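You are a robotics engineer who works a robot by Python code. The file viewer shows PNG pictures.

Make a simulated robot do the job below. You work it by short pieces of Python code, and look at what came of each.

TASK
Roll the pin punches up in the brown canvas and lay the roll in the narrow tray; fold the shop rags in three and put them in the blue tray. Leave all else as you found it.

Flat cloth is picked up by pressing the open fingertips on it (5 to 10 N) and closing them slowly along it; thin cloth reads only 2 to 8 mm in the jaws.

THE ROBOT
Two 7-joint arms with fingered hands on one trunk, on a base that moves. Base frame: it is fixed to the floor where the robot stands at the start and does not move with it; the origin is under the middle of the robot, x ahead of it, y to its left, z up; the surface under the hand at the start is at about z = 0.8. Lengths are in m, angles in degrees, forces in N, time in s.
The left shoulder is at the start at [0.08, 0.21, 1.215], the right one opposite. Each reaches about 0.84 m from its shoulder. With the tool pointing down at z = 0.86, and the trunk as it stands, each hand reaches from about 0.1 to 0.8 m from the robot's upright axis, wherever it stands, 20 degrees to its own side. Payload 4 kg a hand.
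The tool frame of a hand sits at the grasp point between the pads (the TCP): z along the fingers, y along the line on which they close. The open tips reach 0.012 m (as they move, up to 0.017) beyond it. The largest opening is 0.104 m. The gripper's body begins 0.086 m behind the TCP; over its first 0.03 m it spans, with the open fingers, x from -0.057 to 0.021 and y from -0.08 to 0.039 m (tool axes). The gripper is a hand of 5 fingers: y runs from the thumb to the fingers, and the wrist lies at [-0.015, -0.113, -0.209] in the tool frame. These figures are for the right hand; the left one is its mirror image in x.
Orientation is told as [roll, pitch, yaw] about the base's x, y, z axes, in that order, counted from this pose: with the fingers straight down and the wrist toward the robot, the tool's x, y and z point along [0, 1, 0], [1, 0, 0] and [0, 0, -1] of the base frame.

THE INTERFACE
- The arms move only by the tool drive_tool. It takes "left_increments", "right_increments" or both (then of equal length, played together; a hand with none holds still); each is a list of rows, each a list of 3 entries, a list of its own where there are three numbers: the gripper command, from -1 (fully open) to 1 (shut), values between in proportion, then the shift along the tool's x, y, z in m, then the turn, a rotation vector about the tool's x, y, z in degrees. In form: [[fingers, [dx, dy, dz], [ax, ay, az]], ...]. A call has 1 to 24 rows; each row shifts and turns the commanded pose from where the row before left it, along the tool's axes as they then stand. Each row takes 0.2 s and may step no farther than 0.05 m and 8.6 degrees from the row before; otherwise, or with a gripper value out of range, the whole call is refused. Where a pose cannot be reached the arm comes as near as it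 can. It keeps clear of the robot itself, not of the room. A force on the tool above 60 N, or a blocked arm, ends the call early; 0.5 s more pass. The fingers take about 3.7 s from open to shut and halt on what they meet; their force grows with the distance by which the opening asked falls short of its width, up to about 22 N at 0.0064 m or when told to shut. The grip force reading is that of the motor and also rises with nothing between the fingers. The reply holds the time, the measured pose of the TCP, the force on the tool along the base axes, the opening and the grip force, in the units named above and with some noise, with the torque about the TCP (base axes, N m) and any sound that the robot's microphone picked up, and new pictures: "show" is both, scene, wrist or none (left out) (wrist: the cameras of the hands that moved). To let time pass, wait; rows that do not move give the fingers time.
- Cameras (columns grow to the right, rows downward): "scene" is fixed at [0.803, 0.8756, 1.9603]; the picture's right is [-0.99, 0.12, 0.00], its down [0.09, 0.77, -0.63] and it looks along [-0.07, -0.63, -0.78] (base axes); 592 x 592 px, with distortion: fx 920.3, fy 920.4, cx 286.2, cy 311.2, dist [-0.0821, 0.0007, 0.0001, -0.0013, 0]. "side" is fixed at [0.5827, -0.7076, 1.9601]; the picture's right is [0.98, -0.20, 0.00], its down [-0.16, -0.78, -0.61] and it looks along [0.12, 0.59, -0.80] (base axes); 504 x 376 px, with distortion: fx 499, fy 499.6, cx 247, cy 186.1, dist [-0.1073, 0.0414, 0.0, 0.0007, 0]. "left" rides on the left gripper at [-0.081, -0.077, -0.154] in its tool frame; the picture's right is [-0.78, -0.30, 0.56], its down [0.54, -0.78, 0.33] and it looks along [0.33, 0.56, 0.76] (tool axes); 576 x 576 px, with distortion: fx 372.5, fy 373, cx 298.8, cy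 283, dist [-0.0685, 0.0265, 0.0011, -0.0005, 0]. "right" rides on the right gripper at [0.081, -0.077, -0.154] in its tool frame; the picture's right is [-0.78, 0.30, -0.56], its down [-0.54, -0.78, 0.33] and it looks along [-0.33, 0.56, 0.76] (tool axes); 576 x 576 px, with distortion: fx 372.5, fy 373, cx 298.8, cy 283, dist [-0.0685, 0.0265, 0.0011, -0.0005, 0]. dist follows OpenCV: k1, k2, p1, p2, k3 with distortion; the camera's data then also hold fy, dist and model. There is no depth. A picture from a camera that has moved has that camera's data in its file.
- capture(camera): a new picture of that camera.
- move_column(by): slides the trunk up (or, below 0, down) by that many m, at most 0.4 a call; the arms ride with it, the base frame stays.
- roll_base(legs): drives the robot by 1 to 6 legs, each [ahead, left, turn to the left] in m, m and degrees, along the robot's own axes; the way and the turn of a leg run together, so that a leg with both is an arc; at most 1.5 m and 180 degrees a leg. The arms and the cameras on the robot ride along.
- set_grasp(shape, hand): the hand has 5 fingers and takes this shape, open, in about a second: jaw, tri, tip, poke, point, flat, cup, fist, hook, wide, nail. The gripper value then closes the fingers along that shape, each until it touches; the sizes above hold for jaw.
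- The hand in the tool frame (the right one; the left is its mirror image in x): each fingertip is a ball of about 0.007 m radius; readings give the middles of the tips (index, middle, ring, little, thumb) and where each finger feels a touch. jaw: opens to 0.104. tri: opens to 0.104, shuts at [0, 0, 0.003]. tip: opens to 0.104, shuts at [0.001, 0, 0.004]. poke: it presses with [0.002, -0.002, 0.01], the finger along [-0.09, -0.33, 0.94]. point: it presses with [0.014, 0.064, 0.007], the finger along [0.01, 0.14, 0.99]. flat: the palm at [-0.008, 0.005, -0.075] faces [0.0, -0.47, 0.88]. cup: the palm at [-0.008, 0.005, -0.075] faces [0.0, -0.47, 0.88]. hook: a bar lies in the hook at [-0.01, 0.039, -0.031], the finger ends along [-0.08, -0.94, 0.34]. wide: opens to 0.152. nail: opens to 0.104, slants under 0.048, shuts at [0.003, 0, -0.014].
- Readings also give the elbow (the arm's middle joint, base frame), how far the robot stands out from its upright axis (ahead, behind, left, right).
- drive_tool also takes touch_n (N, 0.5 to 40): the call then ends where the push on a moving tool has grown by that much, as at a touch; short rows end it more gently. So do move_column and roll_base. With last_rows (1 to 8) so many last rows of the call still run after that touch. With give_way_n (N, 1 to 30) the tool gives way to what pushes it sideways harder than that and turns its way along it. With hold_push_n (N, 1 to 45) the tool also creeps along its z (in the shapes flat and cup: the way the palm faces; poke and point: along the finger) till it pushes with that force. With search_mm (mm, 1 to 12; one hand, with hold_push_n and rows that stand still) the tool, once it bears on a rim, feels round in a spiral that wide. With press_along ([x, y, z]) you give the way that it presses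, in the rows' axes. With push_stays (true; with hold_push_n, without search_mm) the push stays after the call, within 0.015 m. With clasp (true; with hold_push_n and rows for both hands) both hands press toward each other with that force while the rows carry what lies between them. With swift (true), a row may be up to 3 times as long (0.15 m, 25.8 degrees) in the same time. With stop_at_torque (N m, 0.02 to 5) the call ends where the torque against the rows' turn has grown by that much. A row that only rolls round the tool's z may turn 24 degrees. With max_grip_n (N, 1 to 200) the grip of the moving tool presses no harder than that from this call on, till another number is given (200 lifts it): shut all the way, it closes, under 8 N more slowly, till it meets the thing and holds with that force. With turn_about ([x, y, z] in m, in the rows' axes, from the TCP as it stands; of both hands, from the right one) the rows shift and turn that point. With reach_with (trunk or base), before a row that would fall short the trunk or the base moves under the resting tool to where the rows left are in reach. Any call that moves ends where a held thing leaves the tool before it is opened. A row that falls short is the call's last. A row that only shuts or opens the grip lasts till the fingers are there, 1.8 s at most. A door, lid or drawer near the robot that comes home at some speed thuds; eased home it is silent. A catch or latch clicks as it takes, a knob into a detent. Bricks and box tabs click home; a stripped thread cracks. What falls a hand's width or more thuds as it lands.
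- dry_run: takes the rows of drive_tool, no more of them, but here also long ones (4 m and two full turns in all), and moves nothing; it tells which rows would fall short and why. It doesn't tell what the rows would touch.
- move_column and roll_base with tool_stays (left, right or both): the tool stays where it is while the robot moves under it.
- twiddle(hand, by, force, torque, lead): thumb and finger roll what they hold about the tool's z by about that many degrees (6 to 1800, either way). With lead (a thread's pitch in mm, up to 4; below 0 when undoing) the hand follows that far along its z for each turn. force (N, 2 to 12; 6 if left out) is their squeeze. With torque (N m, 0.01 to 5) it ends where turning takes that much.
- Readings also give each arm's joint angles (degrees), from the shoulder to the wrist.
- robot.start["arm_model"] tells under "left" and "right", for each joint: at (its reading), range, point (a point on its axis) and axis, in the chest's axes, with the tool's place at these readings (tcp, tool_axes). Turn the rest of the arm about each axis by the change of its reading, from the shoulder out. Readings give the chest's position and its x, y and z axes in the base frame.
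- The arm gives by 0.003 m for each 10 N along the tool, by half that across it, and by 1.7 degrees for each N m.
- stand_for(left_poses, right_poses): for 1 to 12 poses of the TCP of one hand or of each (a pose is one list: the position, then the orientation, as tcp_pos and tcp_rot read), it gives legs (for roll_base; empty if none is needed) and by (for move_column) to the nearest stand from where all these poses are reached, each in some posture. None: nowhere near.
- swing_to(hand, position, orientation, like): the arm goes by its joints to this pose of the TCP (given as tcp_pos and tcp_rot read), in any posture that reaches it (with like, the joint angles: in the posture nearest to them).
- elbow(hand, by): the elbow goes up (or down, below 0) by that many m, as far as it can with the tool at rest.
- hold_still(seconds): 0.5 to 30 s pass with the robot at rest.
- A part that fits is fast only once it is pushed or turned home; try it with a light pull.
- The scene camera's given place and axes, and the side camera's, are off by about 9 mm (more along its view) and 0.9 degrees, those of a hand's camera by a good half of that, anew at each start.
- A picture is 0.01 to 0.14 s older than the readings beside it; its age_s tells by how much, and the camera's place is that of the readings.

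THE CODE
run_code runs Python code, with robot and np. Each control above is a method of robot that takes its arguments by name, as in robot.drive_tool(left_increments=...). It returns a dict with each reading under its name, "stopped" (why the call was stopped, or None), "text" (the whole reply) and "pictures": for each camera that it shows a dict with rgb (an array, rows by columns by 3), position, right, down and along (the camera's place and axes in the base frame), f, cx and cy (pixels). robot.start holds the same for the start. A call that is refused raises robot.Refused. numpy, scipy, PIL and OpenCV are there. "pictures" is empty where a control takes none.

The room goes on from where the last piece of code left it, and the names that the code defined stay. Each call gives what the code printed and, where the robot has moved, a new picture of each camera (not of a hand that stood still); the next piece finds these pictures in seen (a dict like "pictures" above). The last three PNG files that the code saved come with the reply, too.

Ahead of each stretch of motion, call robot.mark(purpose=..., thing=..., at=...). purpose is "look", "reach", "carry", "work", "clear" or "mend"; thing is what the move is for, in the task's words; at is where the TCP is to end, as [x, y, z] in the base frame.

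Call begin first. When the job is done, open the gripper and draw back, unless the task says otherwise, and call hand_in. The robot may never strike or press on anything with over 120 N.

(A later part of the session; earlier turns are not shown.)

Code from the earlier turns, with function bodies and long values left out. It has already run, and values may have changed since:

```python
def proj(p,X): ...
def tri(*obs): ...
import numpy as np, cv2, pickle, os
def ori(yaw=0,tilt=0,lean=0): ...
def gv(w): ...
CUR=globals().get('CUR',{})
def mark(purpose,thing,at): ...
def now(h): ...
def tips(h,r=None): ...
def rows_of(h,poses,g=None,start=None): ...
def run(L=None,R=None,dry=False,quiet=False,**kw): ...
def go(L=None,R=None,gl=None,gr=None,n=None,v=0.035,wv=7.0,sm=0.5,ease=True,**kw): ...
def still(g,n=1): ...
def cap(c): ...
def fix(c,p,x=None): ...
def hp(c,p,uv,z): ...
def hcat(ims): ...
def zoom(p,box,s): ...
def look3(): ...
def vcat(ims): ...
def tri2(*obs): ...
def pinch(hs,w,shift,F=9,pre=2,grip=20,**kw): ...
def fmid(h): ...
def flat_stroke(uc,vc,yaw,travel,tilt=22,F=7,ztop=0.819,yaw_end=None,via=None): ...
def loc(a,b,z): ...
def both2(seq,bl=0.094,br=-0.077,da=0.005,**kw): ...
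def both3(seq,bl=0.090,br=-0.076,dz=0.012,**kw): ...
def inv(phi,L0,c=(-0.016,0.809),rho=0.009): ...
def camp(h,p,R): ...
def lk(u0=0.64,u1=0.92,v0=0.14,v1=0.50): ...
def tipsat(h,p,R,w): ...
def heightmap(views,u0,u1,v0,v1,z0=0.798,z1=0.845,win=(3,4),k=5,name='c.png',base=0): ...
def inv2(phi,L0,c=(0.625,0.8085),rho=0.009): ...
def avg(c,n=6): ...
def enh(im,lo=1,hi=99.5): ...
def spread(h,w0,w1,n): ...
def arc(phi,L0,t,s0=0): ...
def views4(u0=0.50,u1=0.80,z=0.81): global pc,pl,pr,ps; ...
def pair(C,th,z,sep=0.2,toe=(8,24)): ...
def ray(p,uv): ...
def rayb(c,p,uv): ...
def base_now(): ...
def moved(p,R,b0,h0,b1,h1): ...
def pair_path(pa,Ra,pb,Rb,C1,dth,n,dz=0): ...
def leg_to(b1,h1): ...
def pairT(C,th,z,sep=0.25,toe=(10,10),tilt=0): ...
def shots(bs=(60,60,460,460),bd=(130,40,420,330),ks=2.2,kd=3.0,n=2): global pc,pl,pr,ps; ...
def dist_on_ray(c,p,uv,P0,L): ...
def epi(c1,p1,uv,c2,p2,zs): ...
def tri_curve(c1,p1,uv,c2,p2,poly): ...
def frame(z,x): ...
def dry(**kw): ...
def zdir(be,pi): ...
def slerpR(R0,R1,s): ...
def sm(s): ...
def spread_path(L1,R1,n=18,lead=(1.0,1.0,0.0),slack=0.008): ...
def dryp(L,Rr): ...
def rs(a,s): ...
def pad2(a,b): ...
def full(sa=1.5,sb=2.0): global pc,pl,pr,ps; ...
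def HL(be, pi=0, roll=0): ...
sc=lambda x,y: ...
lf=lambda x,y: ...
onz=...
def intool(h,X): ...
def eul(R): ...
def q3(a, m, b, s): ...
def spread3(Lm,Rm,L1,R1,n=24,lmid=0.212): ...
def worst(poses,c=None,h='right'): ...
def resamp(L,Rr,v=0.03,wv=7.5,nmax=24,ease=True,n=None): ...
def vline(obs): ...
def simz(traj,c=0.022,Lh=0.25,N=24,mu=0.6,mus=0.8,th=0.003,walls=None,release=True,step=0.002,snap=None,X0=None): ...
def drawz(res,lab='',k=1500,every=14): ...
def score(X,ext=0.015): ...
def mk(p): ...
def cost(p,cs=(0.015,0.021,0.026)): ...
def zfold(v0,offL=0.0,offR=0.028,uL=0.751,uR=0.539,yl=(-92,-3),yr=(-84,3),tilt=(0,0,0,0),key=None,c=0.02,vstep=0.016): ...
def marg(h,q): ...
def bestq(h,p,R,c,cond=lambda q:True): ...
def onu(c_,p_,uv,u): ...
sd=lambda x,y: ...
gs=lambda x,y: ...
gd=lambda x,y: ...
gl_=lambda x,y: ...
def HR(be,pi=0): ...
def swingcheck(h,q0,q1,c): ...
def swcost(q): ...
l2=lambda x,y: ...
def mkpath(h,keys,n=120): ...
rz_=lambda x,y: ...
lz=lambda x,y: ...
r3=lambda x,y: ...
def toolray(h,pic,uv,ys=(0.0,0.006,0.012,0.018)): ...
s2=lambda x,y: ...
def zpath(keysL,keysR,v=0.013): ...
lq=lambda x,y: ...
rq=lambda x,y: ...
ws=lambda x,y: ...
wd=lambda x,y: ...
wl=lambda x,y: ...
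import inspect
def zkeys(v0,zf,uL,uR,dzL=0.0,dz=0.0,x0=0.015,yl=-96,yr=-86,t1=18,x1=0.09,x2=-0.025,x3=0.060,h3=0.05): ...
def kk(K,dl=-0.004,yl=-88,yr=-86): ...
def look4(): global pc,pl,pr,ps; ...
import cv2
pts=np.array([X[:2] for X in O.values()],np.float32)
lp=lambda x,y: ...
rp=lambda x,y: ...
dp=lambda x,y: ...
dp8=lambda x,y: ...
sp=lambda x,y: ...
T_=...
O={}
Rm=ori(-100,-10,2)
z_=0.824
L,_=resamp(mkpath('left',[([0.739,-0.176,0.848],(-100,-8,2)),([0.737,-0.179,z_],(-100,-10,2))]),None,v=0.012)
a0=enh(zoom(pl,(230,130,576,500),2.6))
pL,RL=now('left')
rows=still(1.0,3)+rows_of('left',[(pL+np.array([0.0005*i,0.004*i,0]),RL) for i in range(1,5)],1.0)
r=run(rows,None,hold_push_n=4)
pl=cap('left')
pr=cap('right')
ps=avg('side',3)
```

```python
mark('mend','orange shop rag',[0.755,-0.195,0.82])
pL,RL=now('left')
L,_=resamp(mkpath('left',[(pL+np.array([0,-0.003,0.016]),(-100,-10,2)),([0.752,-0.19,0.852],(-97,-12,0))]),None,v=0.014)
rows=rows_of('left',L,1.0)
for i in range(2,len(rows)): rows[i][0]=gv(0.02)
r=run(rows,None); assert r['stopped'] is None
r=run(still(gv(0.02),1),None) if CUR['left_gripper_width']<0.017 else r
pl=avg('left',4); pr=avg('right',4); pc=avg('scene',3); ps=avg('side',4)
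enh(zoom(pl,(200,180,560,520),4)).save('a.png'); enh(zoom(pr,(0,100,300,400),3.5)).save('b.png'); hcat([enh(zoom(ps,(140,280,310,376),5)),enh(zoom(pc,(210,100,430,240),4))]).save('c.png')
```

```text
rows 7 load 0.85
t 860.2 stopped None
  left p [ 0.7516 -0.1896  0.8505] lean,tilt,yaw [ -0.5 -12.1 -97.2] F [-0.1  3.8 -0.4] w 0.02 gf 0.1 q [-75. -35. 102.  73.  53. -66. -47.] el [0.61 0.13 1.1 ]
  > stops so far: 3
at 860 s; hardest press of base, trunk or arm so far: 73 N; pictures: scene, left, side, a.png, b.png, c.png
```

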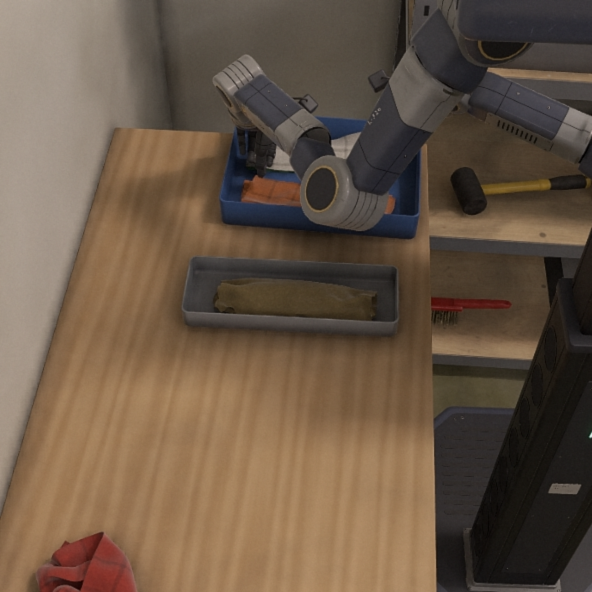

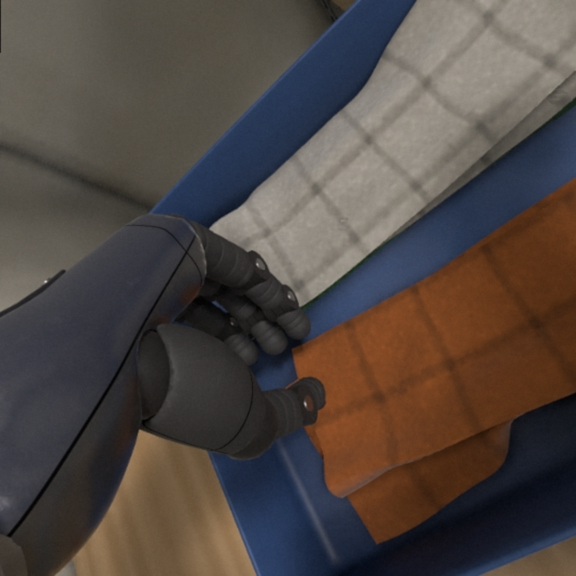

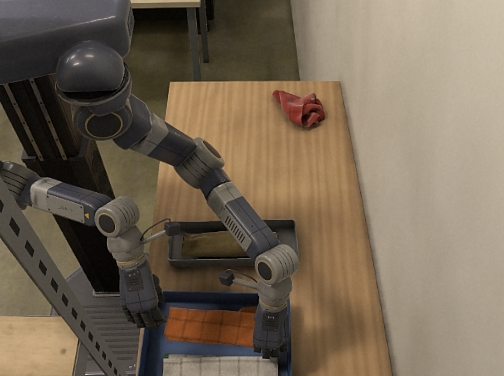

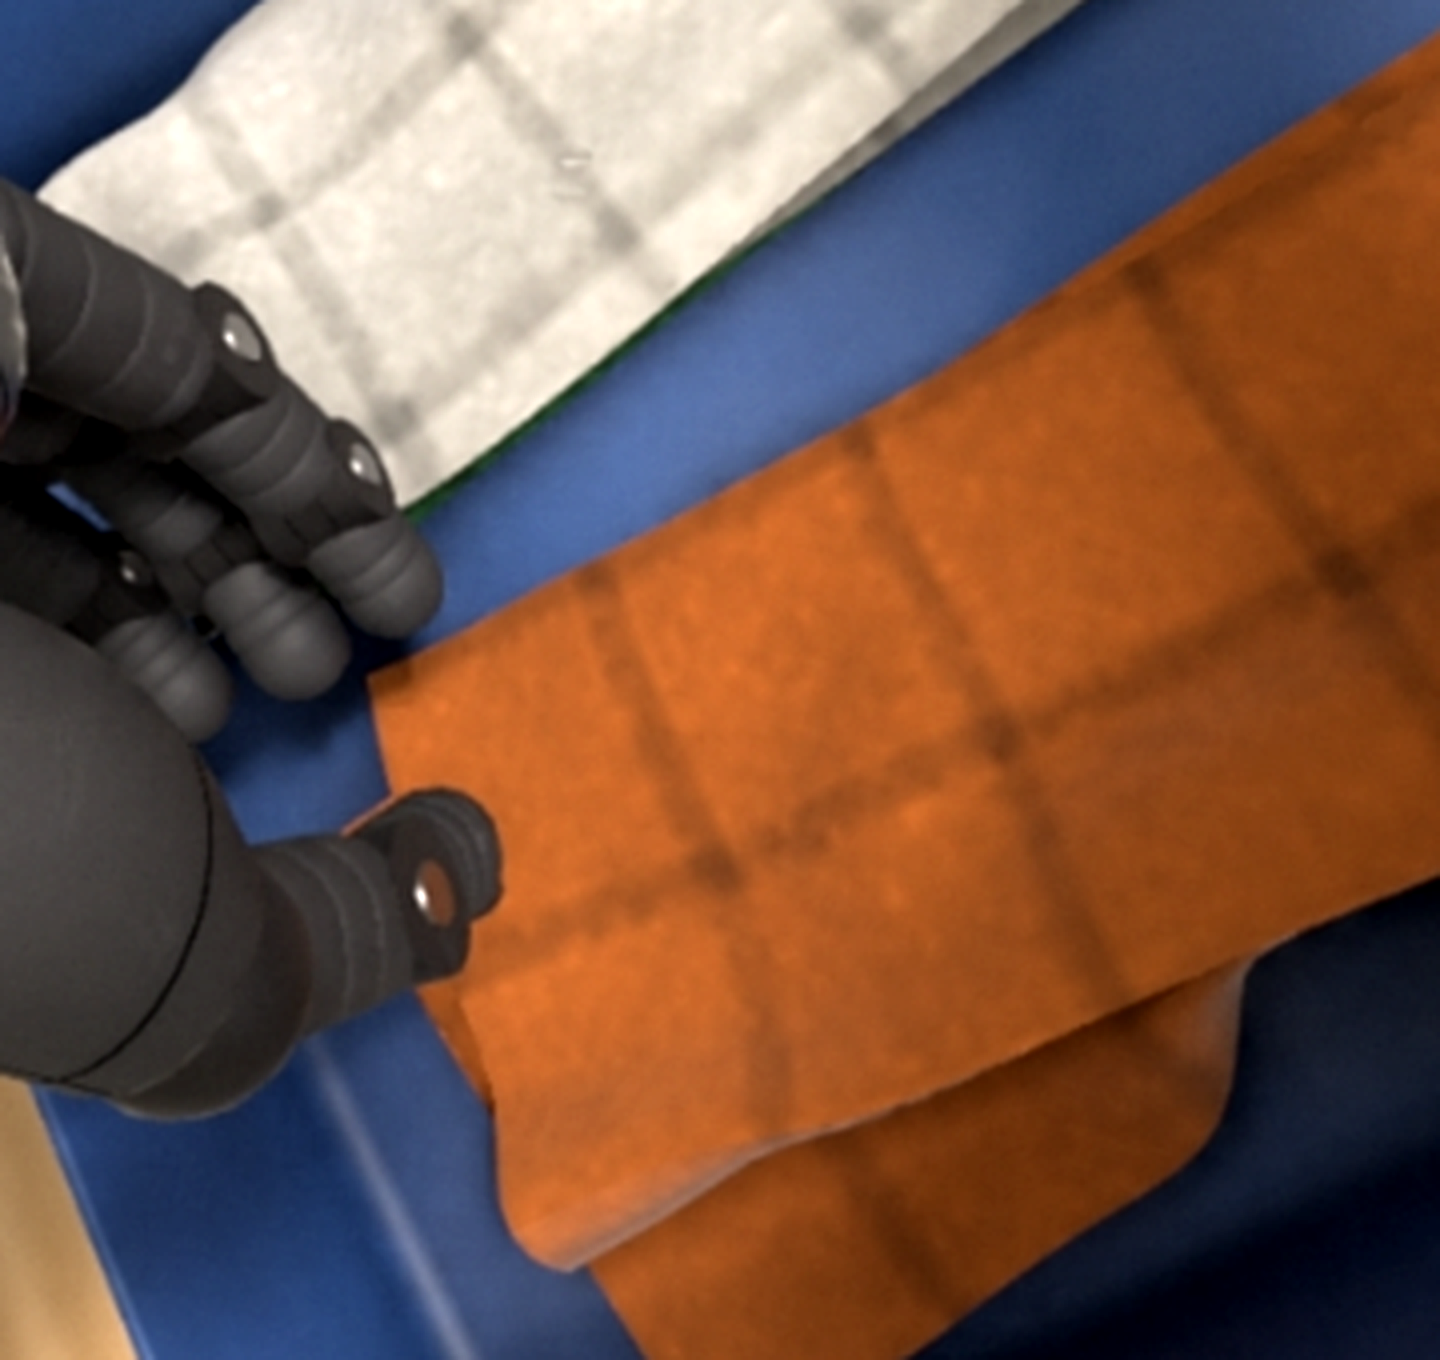

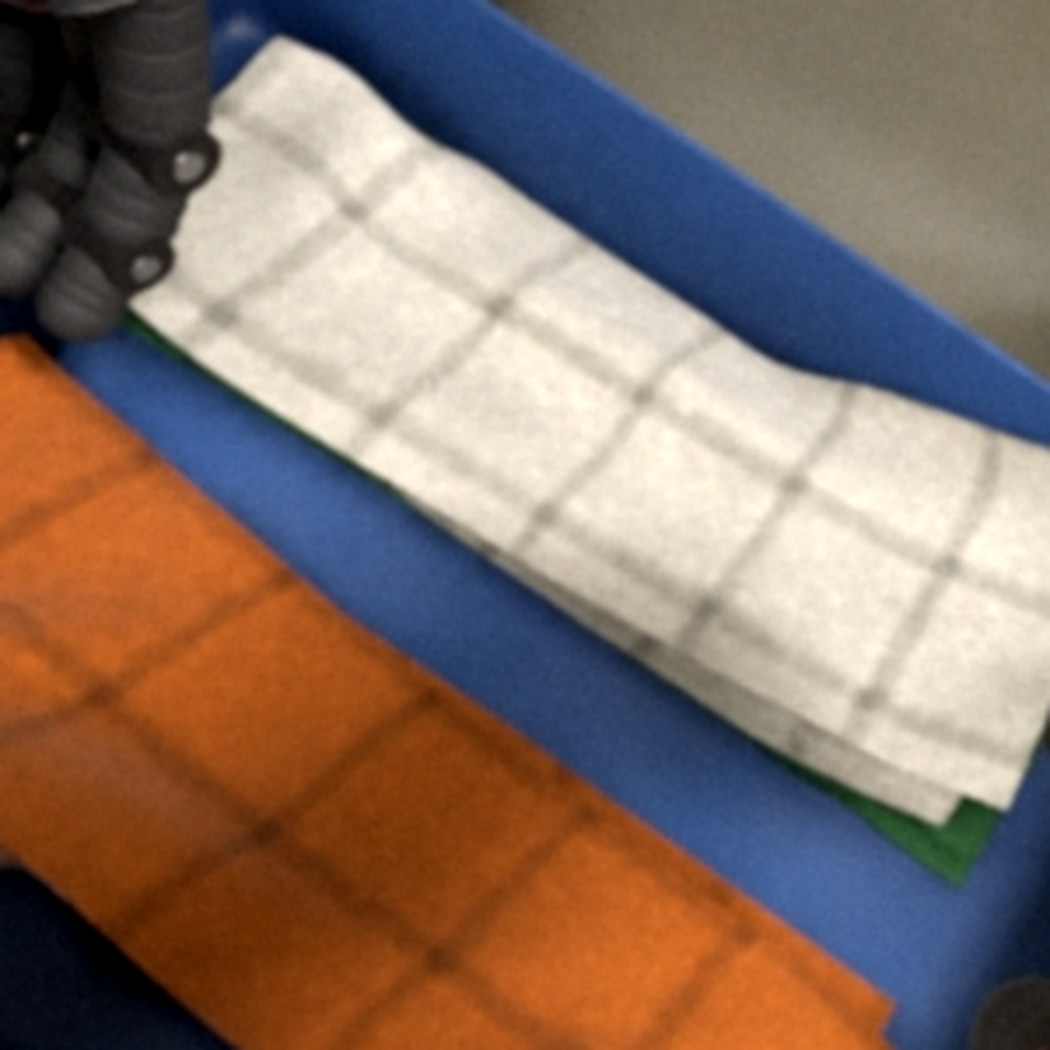

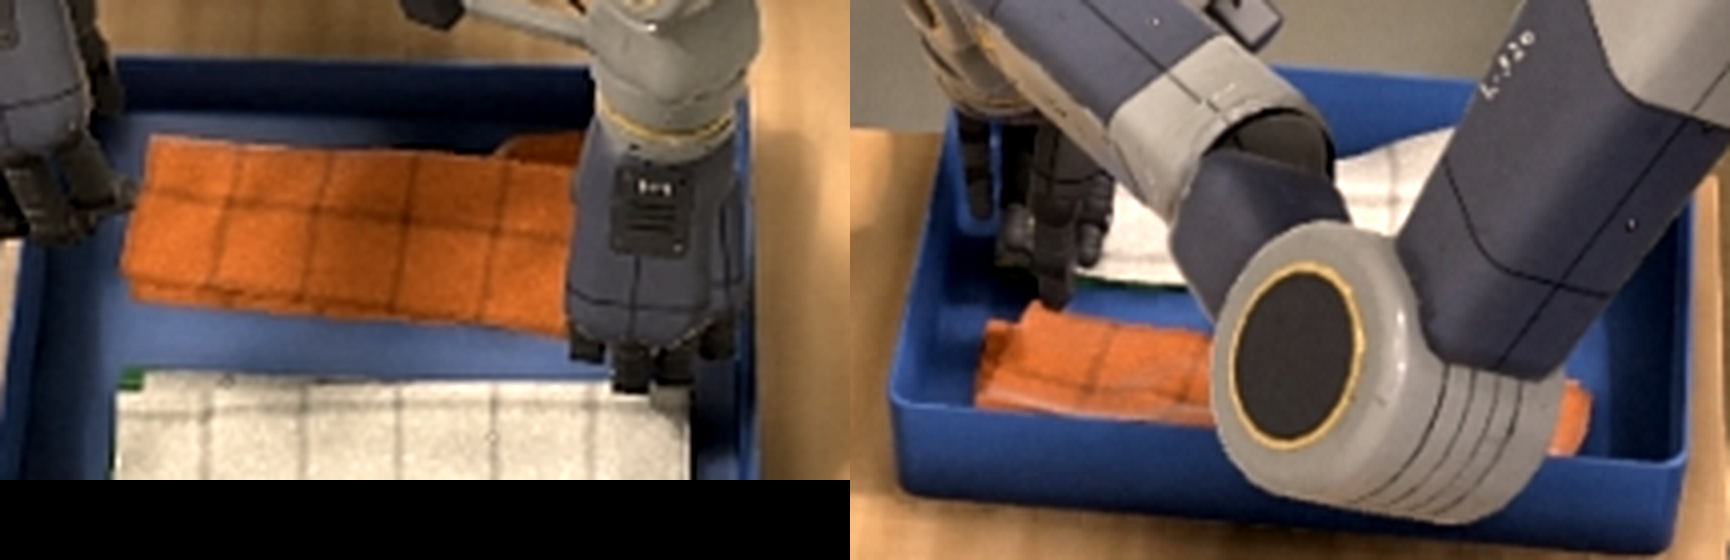

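```python
lp=lambda x,y:(200+x/4,180+y/4); rp=lambda x,y:(x/3.5,100+y/3.5)
T_=dict(TL=[('left',pl,lp(367,678)),('right',pr,rp(25,335)),('scene',pc,sp(1032,302))],t1=[('left',pl,lp(592,568)),('right',pr,rp(155,452))],t2=[('left',pl,lp(852,422)),('right',pr,rp(293,570)),('side',ps,dp(482,328))],
 r1c1=[('left',pl,lp(718,868)),('scene',pc,sp(1105,360))],r1c2=[('left',pl,lp(998,738)),('right',pr,rp(102,695)),('side',ps,dp(498,228))],F1L=[('left',pl,lp(342,832)),('scene',pc,sp(987,321))],F2L=[('left',pl,lp(565,1272)),('scene',pc,sp(978,403))],f2c2=[('left',pl,lp(1118,1010)),('side',ps,dp(507,166))],b2=[('left',pl,lp(1215,1135)),('side',ps,dp(520,138))])
O={}
for k_,o in T_.items():
    O[k_],e=tri2(*o); print(k_,O[k_].round(3),e)
O['BL0']=hp('left',pl,(378,543),0.804); O['F2R']=hp('side',ps,dp(150,136),0.807); O['F1R']=hp('side',ps,dp(133,298),0.804); O['TR']=hp('side',ps,dp(121,270),0.808); O['b1']=hp('left',pl,lp(962,1322),0.803)
print({k_:O[k_].round(3).tolist() for k_ in ('BL0','b1','F2R','F1R','TR')})
pts=np.array([X[:2] for X in O.values()],np.float32); print(cv2.minAreaRect(pts), cv2.contourArea(cv2.convexHull(pts))/0.267**2)
```

```text
Traceback (most recent call last):
  File "code326", line 6, in <module>
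    O[k_],e=tri2(*o); print(k_,O[k_].round(3),e)
            ~~~~^^^^
  File "code53", line 3, in tri2
    X,e=tri(*[(fix(c,p),uv) for c,p,uv in obs]); return B(X),e
               ~~~^^^^^
  File "code12", line 10, in fix
    x=CAL[c] if x is None else x; M=Rm(p); q=dict(p)
                                    ~~^^^
TypeError: 'numpy.ndarray' object is not callable
at 860 s; hardest press of base, trunk or arm so far: 73 N; pictures: none, as the robot has not moved
```

```python
import dis
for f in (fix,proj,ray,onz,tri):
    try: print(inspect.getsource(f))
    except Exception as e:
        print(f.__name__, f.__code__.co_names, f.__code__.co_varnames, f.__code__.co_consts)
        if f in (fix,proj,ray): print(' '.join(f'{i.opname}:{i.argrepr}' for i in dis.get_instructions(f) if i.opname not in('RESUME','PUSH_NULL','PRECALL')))
```

```text
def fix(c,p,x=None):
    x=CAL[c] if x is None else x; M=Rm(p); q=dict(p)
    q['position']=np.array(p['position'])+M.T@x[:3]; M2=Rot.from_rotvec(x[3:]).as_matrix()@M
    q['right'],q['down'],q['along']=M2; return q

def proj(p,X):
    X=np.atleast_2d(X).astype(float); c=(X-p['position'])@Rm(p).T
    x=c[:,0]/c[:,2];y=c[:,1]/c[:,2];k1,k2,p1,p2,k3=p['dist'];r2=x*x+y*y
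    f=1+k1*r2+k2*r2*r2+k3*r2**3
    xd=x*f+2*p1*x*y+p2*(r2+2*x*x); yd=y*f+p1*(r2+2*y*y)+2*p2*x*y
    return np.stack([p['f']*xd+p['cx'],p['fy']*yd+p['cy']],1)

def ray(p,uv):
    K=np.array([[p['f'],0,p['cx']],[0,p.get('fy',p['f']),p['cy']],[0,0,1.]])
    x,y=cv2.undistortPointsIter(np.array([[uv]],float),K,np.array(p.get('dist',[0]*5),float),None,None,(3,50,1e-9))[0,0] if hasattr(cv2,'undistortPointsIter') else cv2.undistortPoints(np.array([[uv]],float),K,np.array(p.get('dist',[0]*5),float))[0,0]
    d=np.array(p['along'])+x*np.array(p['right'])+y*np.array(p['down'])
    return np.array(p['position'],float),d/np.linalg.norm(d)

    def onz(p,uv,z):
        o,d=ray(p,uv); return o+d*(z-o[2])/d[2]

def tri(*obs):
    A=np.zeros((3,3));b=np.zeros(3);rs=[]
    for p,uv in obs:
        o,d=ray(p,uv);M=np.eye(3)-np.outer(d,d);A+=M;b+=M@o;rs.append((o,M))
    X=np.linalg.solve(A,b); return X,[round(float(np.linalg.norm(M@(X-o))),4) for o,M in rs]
at 860 s; hardest press of base, trunk or arm so far: 73 N; pictures: none, as the robot has not moved
```

```python
def Rm(p): return np.array([p['right'],p['down'],p['along']],float)
O={}
for k_,o in T_.items():
    O[k_],e=tri2(*o); print(k_,O[k_].round(3),e)
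O['BL0']=hp('left',pl,(378,543),0.804); O['F2R']=hp('side',ps,dp(150,136),0.807); O['F1R']=hp('side',ps,dp(133,298),0.804); O['TR']=hp('side',ps,dp(121,270),0.808); O['b1']=hp('left',pl,lp(962,1322),0.803)
print({k_:O[k_].round(3).tolist() for k_ in ('BL0','b1','F2R','F1R','TR')})
pts=np.array([X[:2] for X in O.values()],np.float32); print(cv2.minAreaRect(pts), cv2.contourArea(cv2.convexHull(pts))/0.267**2)
print(np.array(tips('left')).round(4))
```

```text
TL [ 0.768 -0.206  0.812] [0.0003, 0.0005, 0.0002]
t1 [ 0.728 -0.198  0.813] [0.0006, 0.0006]
t2 [ 0.69  -0.195  0.803] [0.0024, 0.0016, 0.0011]
r1c1 [ 0.731 -0.153  0.83 ] [0.001, 0.001]
r1c2 [ 0.698 -0.148  0.81 ] [0.0009, 0.0005, 0.0005]
F1L [ 0.785 -0.19   0.813] [0.0016, 0.0016]
F2L [ 0.782 -0.124  0.826] [0.0021, 0.0021]
f2c2 [ 0.705 -0.115  0.808] [0.0015, 0.0015]
b2 [ 0.71  -0.094  0.789] [0.001, 0.001]
{'BL0': [0.786, -0.094, 0.804], 'b1': [0.747, -0.093, 0.803], 'F2R': [0.526, -0.096, 0.807], 'F1R': [0.523, -0.178, 0.804], 'TR': [0.517, -0.165, 0.808]}
((0.651706337928772, -0.14688913524150848), (0.1127442717552185, 0.2693388760089874), 88.54401397705078) 0.3643185441537215
[[ 0.744  -0.2039  0.8432]
 [ 0.7605 -0.2067  0.8431]
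 [ 0.7771 -0.2099  0.8463]
 [ 0.7916 -0.2154  0.8583]
 [ 0.7543 -0.1715  0.8516]]
at 860 s; hardest press of base, trunk or arm so far: 73 N; pictures: none, as the robot has not moved
```

```python
mark('mend','orange shop rag',[0.751,-0.2,0.818])
Ro_=ori(-97,-12,0)
L,_=resamp(mkpath('left',[([0.7505,-0.1995,0.835],(-97,-12,0)),([0.7505,-0.2000,0.8178],(-97,-12,0))]),None,v=0.009)
r=run(rows_of('left',L),None); assert r['stopped'] is None
print(np.array(tips('left')).round(4))
pl=avg('left',3); pr=avg('right',3); pc=avg('scene',3)
enh(zoom(pl,(220,240,460,480),5)).save('a.png'); hcat([enh(zoom(pr,(0,120,150,280),5)),enh(zoom(pc,(220,130,320,220),9))]).save('b.png')
```

```text
rows 6 load 0.79
t 861.6 stopped None
  left p [ 0.7504 -0.2002  0.8192] lean,tilt,yaw [ -0.1 -12.2 -97.2] F [-1.5  2.   4.7] w 0.0203 gf 0.0 q [-80. -35. 102.  67.  54. -60. -49.] el [0.61 0.12 1.1 ]
  > left_touch: [[-0.0091, 0.0166, 0.0118], -, -, -, -]
  > stops so far: 3
[[ 0.7425 -0.214   0.8117]
 [ 0.7594 -0.2173  0.8119]
 [ 0.7759 -0.2206  0.8152]
 [ 0.7903 -0.2261  0.8272]
 [ 0.7531 -0.1821  0.8203]]
at 862 s; hardest press of base, trunk or arm so far: 73 N; pictures: scene, left, side, a.png, b.png
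```

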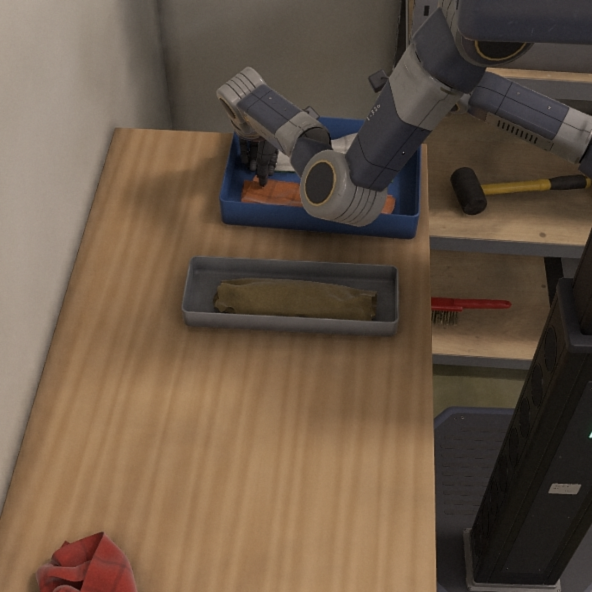

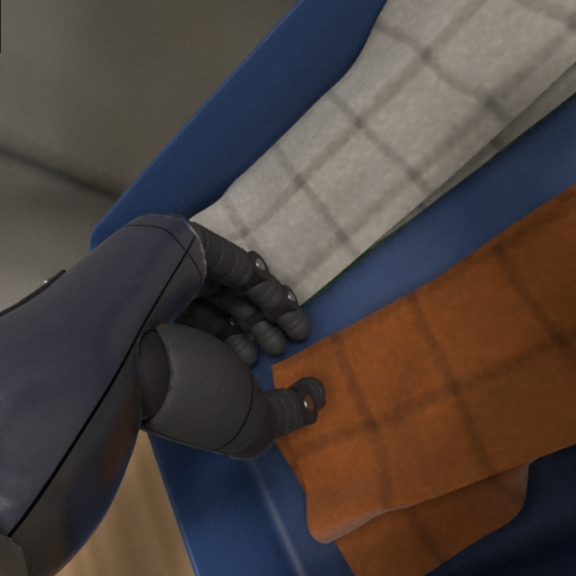

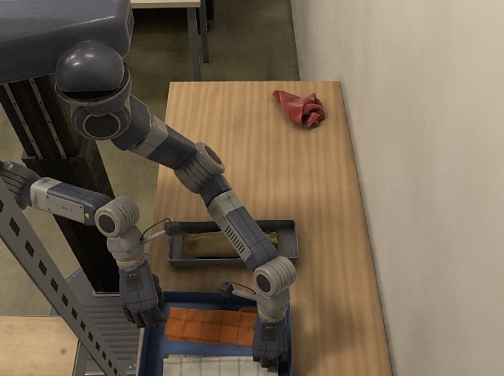

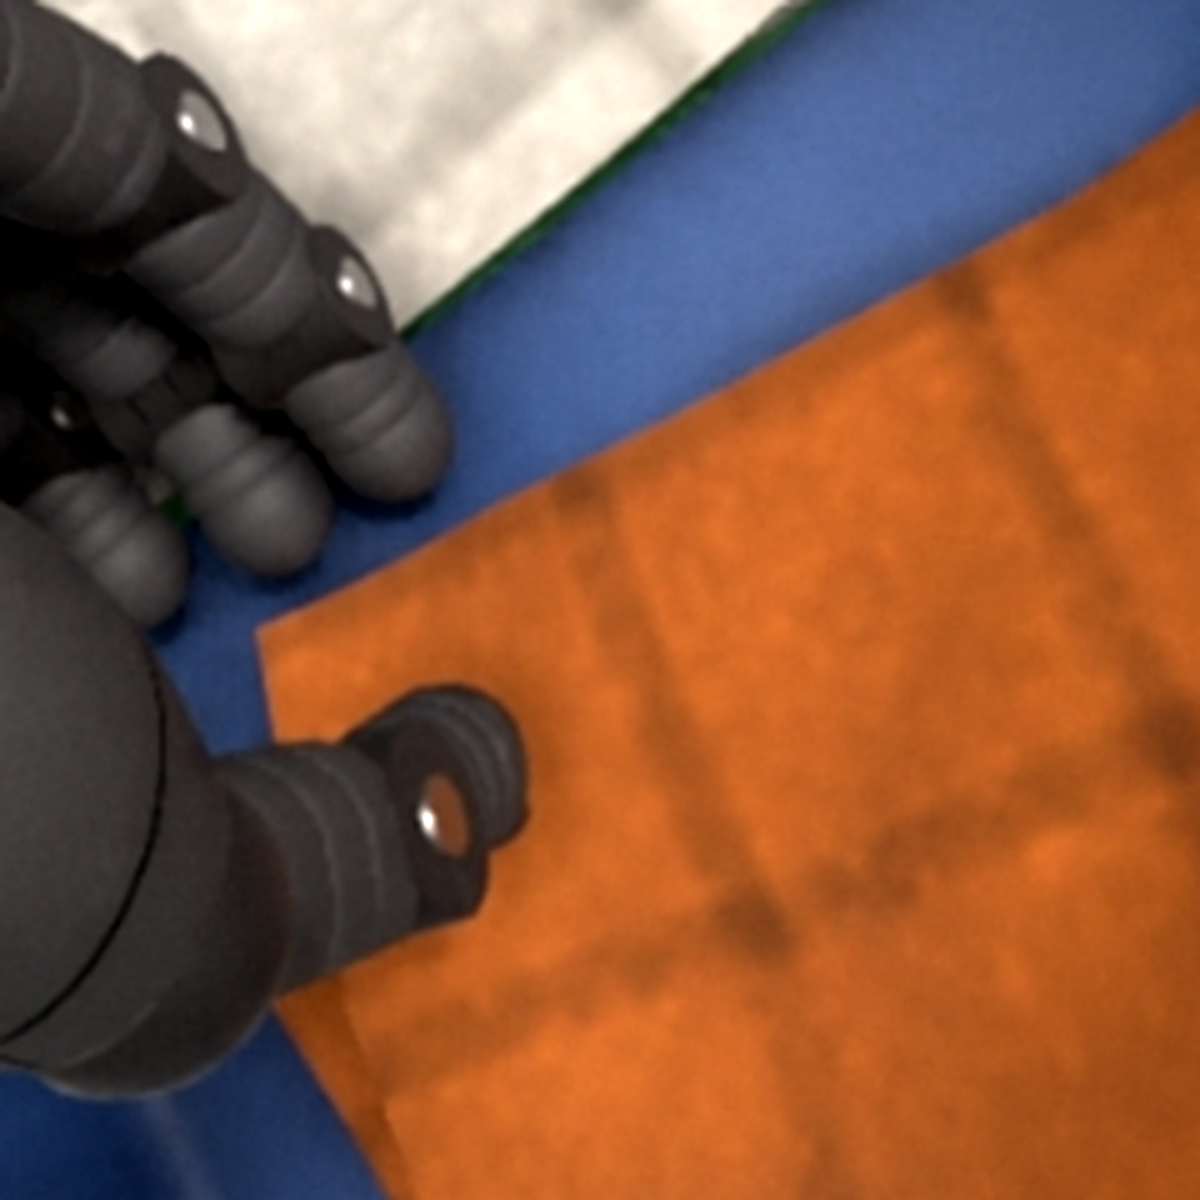

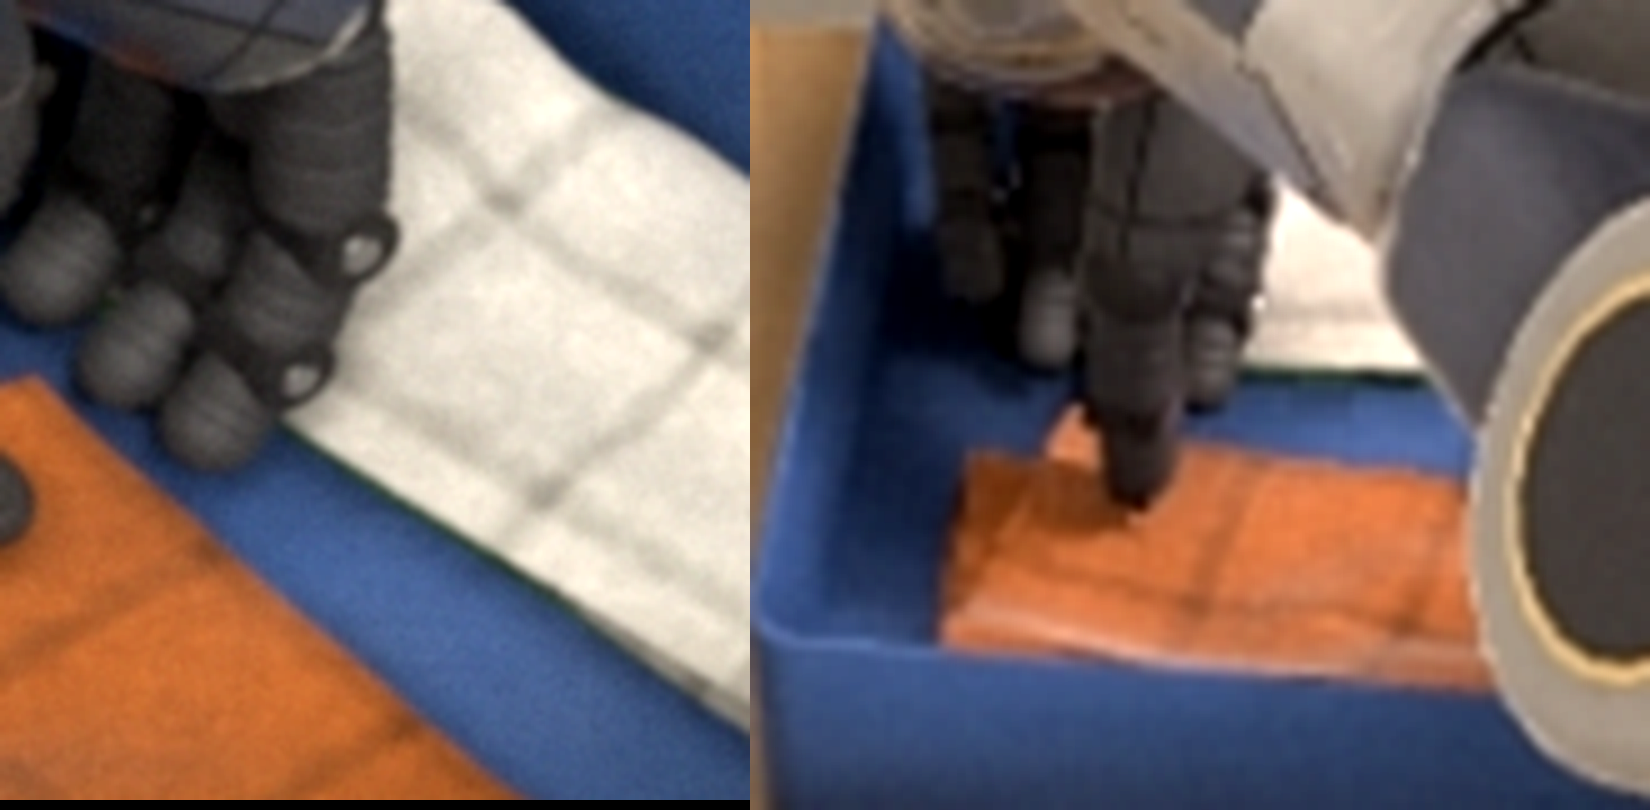

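```python
pL,RL=now('left'); pL=pL-np.array([0,0,0.0006])
rows=rows_of('left',[(pL+np.array([0.0006,0.004,0]),RL),(pL+np.array([0.0012,0.008,0]),RL),(pL+np.array([0.0016,0.0115,0]),RL)],gv(0.02))+still(1.0,1)
r=run(rows,None,max_grip_n=16); assert r['stopped'] is None
print(np.array(tips('left')).round(4))
pl=avg('left',3); pr=avg('right',3); pc=avg('scene',3)
enh(zoom(pl,(220,240,460,480),5)).save('a.png'); hcat([enh(zoom(pr,(0,120,150,280),5)),enh(zoom(pc,(220,130,320,220),9))]).save('b.png')
```

```text
t 864.4 stopped None
  left p [ 0.7521 -0.1881  0.8172] lean,tilt,yaw [ -0.1 -12.3 -97.2] F [-0.8  2.4  4.7] w 0.0 gf 16.4 q [-77. -33. 103.  68.  52. -61. -51.] el [0.6  0.12 1.09]
  > stops so far: 3
[[ 0.7444 -0.1883  0.8126]
 [ 0.7624 -0.1873  0.8136]
 [ 0.78   -0.1922  0.8175]
 [ 0.7927 -0.1983  0.8285]
 [ 0.7533 -0.1872  0.8168]]
at 869 s; hardest press of base, trunk or arm so far: 73 N; pictures: scene, left, side, a.png, b.png
```

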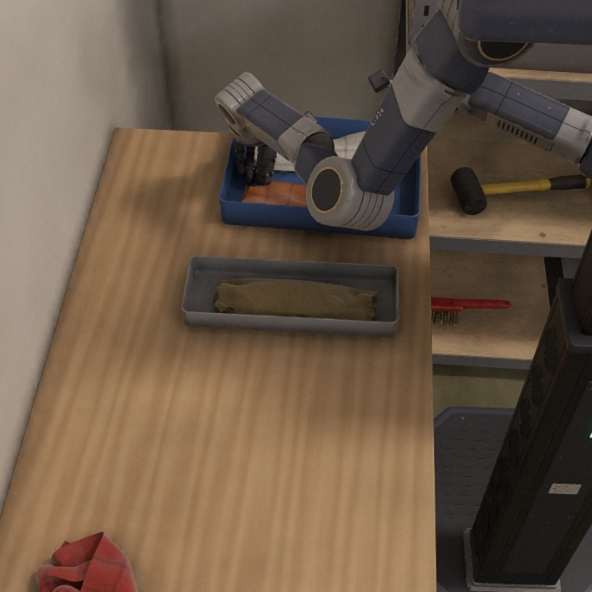

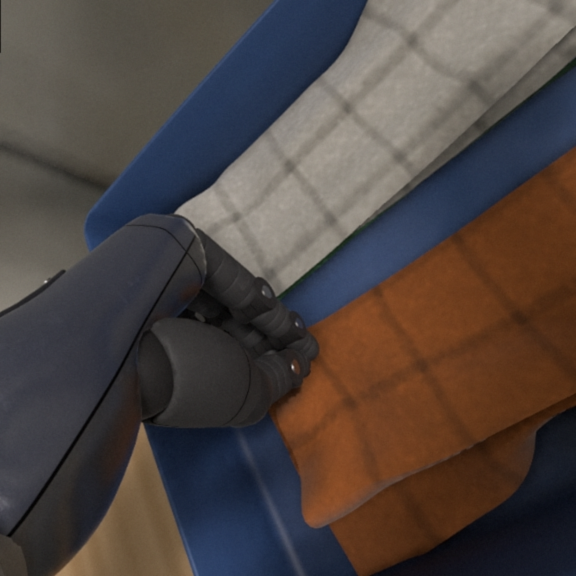

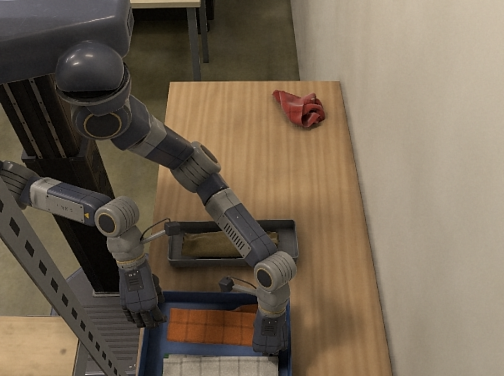

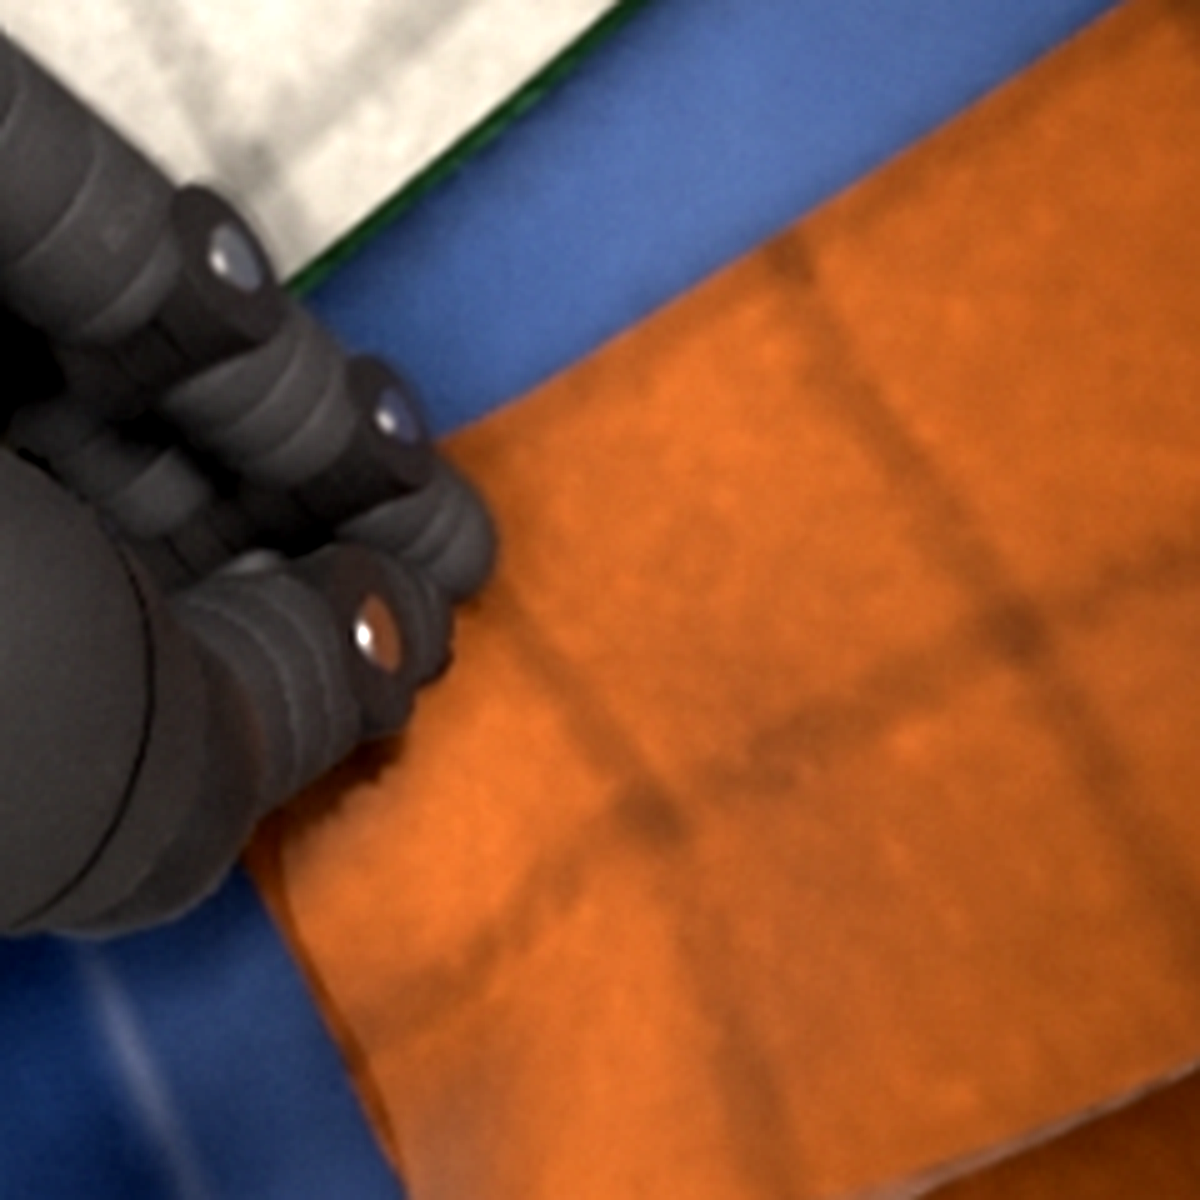

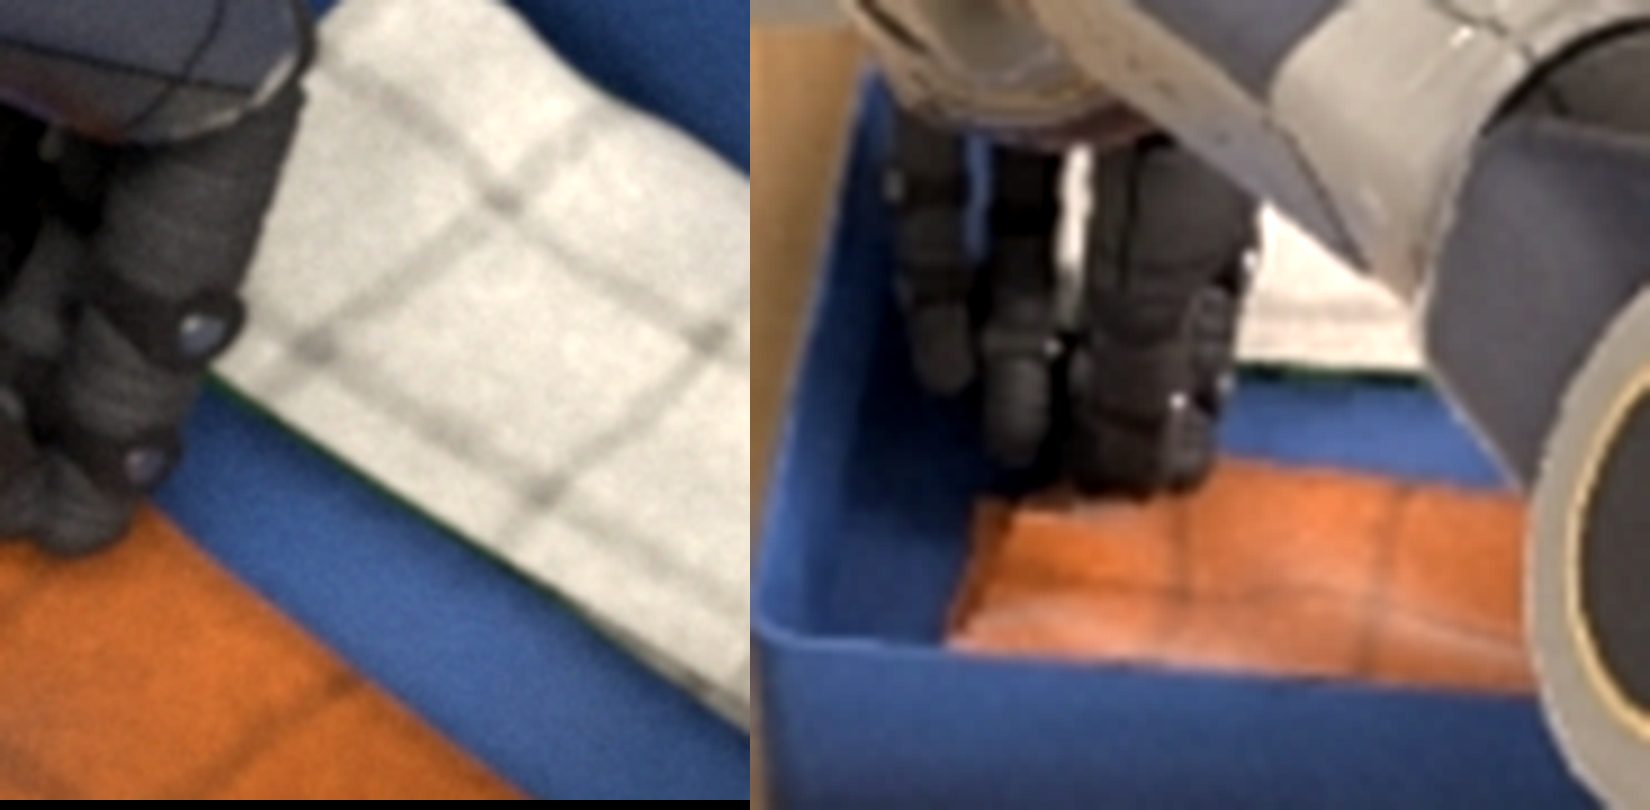

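```python
ps=avg('side',4)
lp=lambda x,y:(220+x/5,240+y/5); rp=lambda x,y:(x/5,120+y/5); sp=lambda x,y:(220+(x-750)/9,130+y/9)
for k_,o in dict(t2=[('left',pl,lp(785,235)),('right',pr,rp(362,675)),('scene',pc,sp(1402,482))],r1c1=[('left',pl,lp(650,812)),('scene',pc,sp(1182,600))]).items():
    print(k_,*[np.round(x,4) for x in tri2(*o)])
print('edge near index',hp('left',pl,lp(440,438),0.807).round(3),'F2L',hp('left',pl,(313,528),0.82).round(3),'b1',hp('left',pl,(435,548),0.804).round(3),'b2',hp('left',pl,(530,472),0.804).round(3),'F1L',hp('scene',pc,sp(978,497),0.812).round(3))
enh(zoom(pl,(200,200,576,576),3.3)).save('a.png'); enh(zoom(ps,(140,280,310,376),7)).save('b.png'); enh(zoom(pr,(0,100,400,500),2.5)).save('c.png')
```

```text
t2 [ 0.6993 -0.1928  0.809 ] [0.0007 0.0007 0.0002]
r1c1 [ 0.7415 -0.1558  0.81  ] [0.0007 0.0007]
edge near index [ 0.741 -0.199  0.807] F2L [ 0.786 -0.12   0.82 ] b1 [ 0.747 -0.088  0.804] b2 [ 0.696 -0.095  0.804] F1L [ 0.784 -0.18   0.812]
at 872 s; hardest press of base, trunk or arm so far: 73 N; pictures: a.png, b.png, c.png
```

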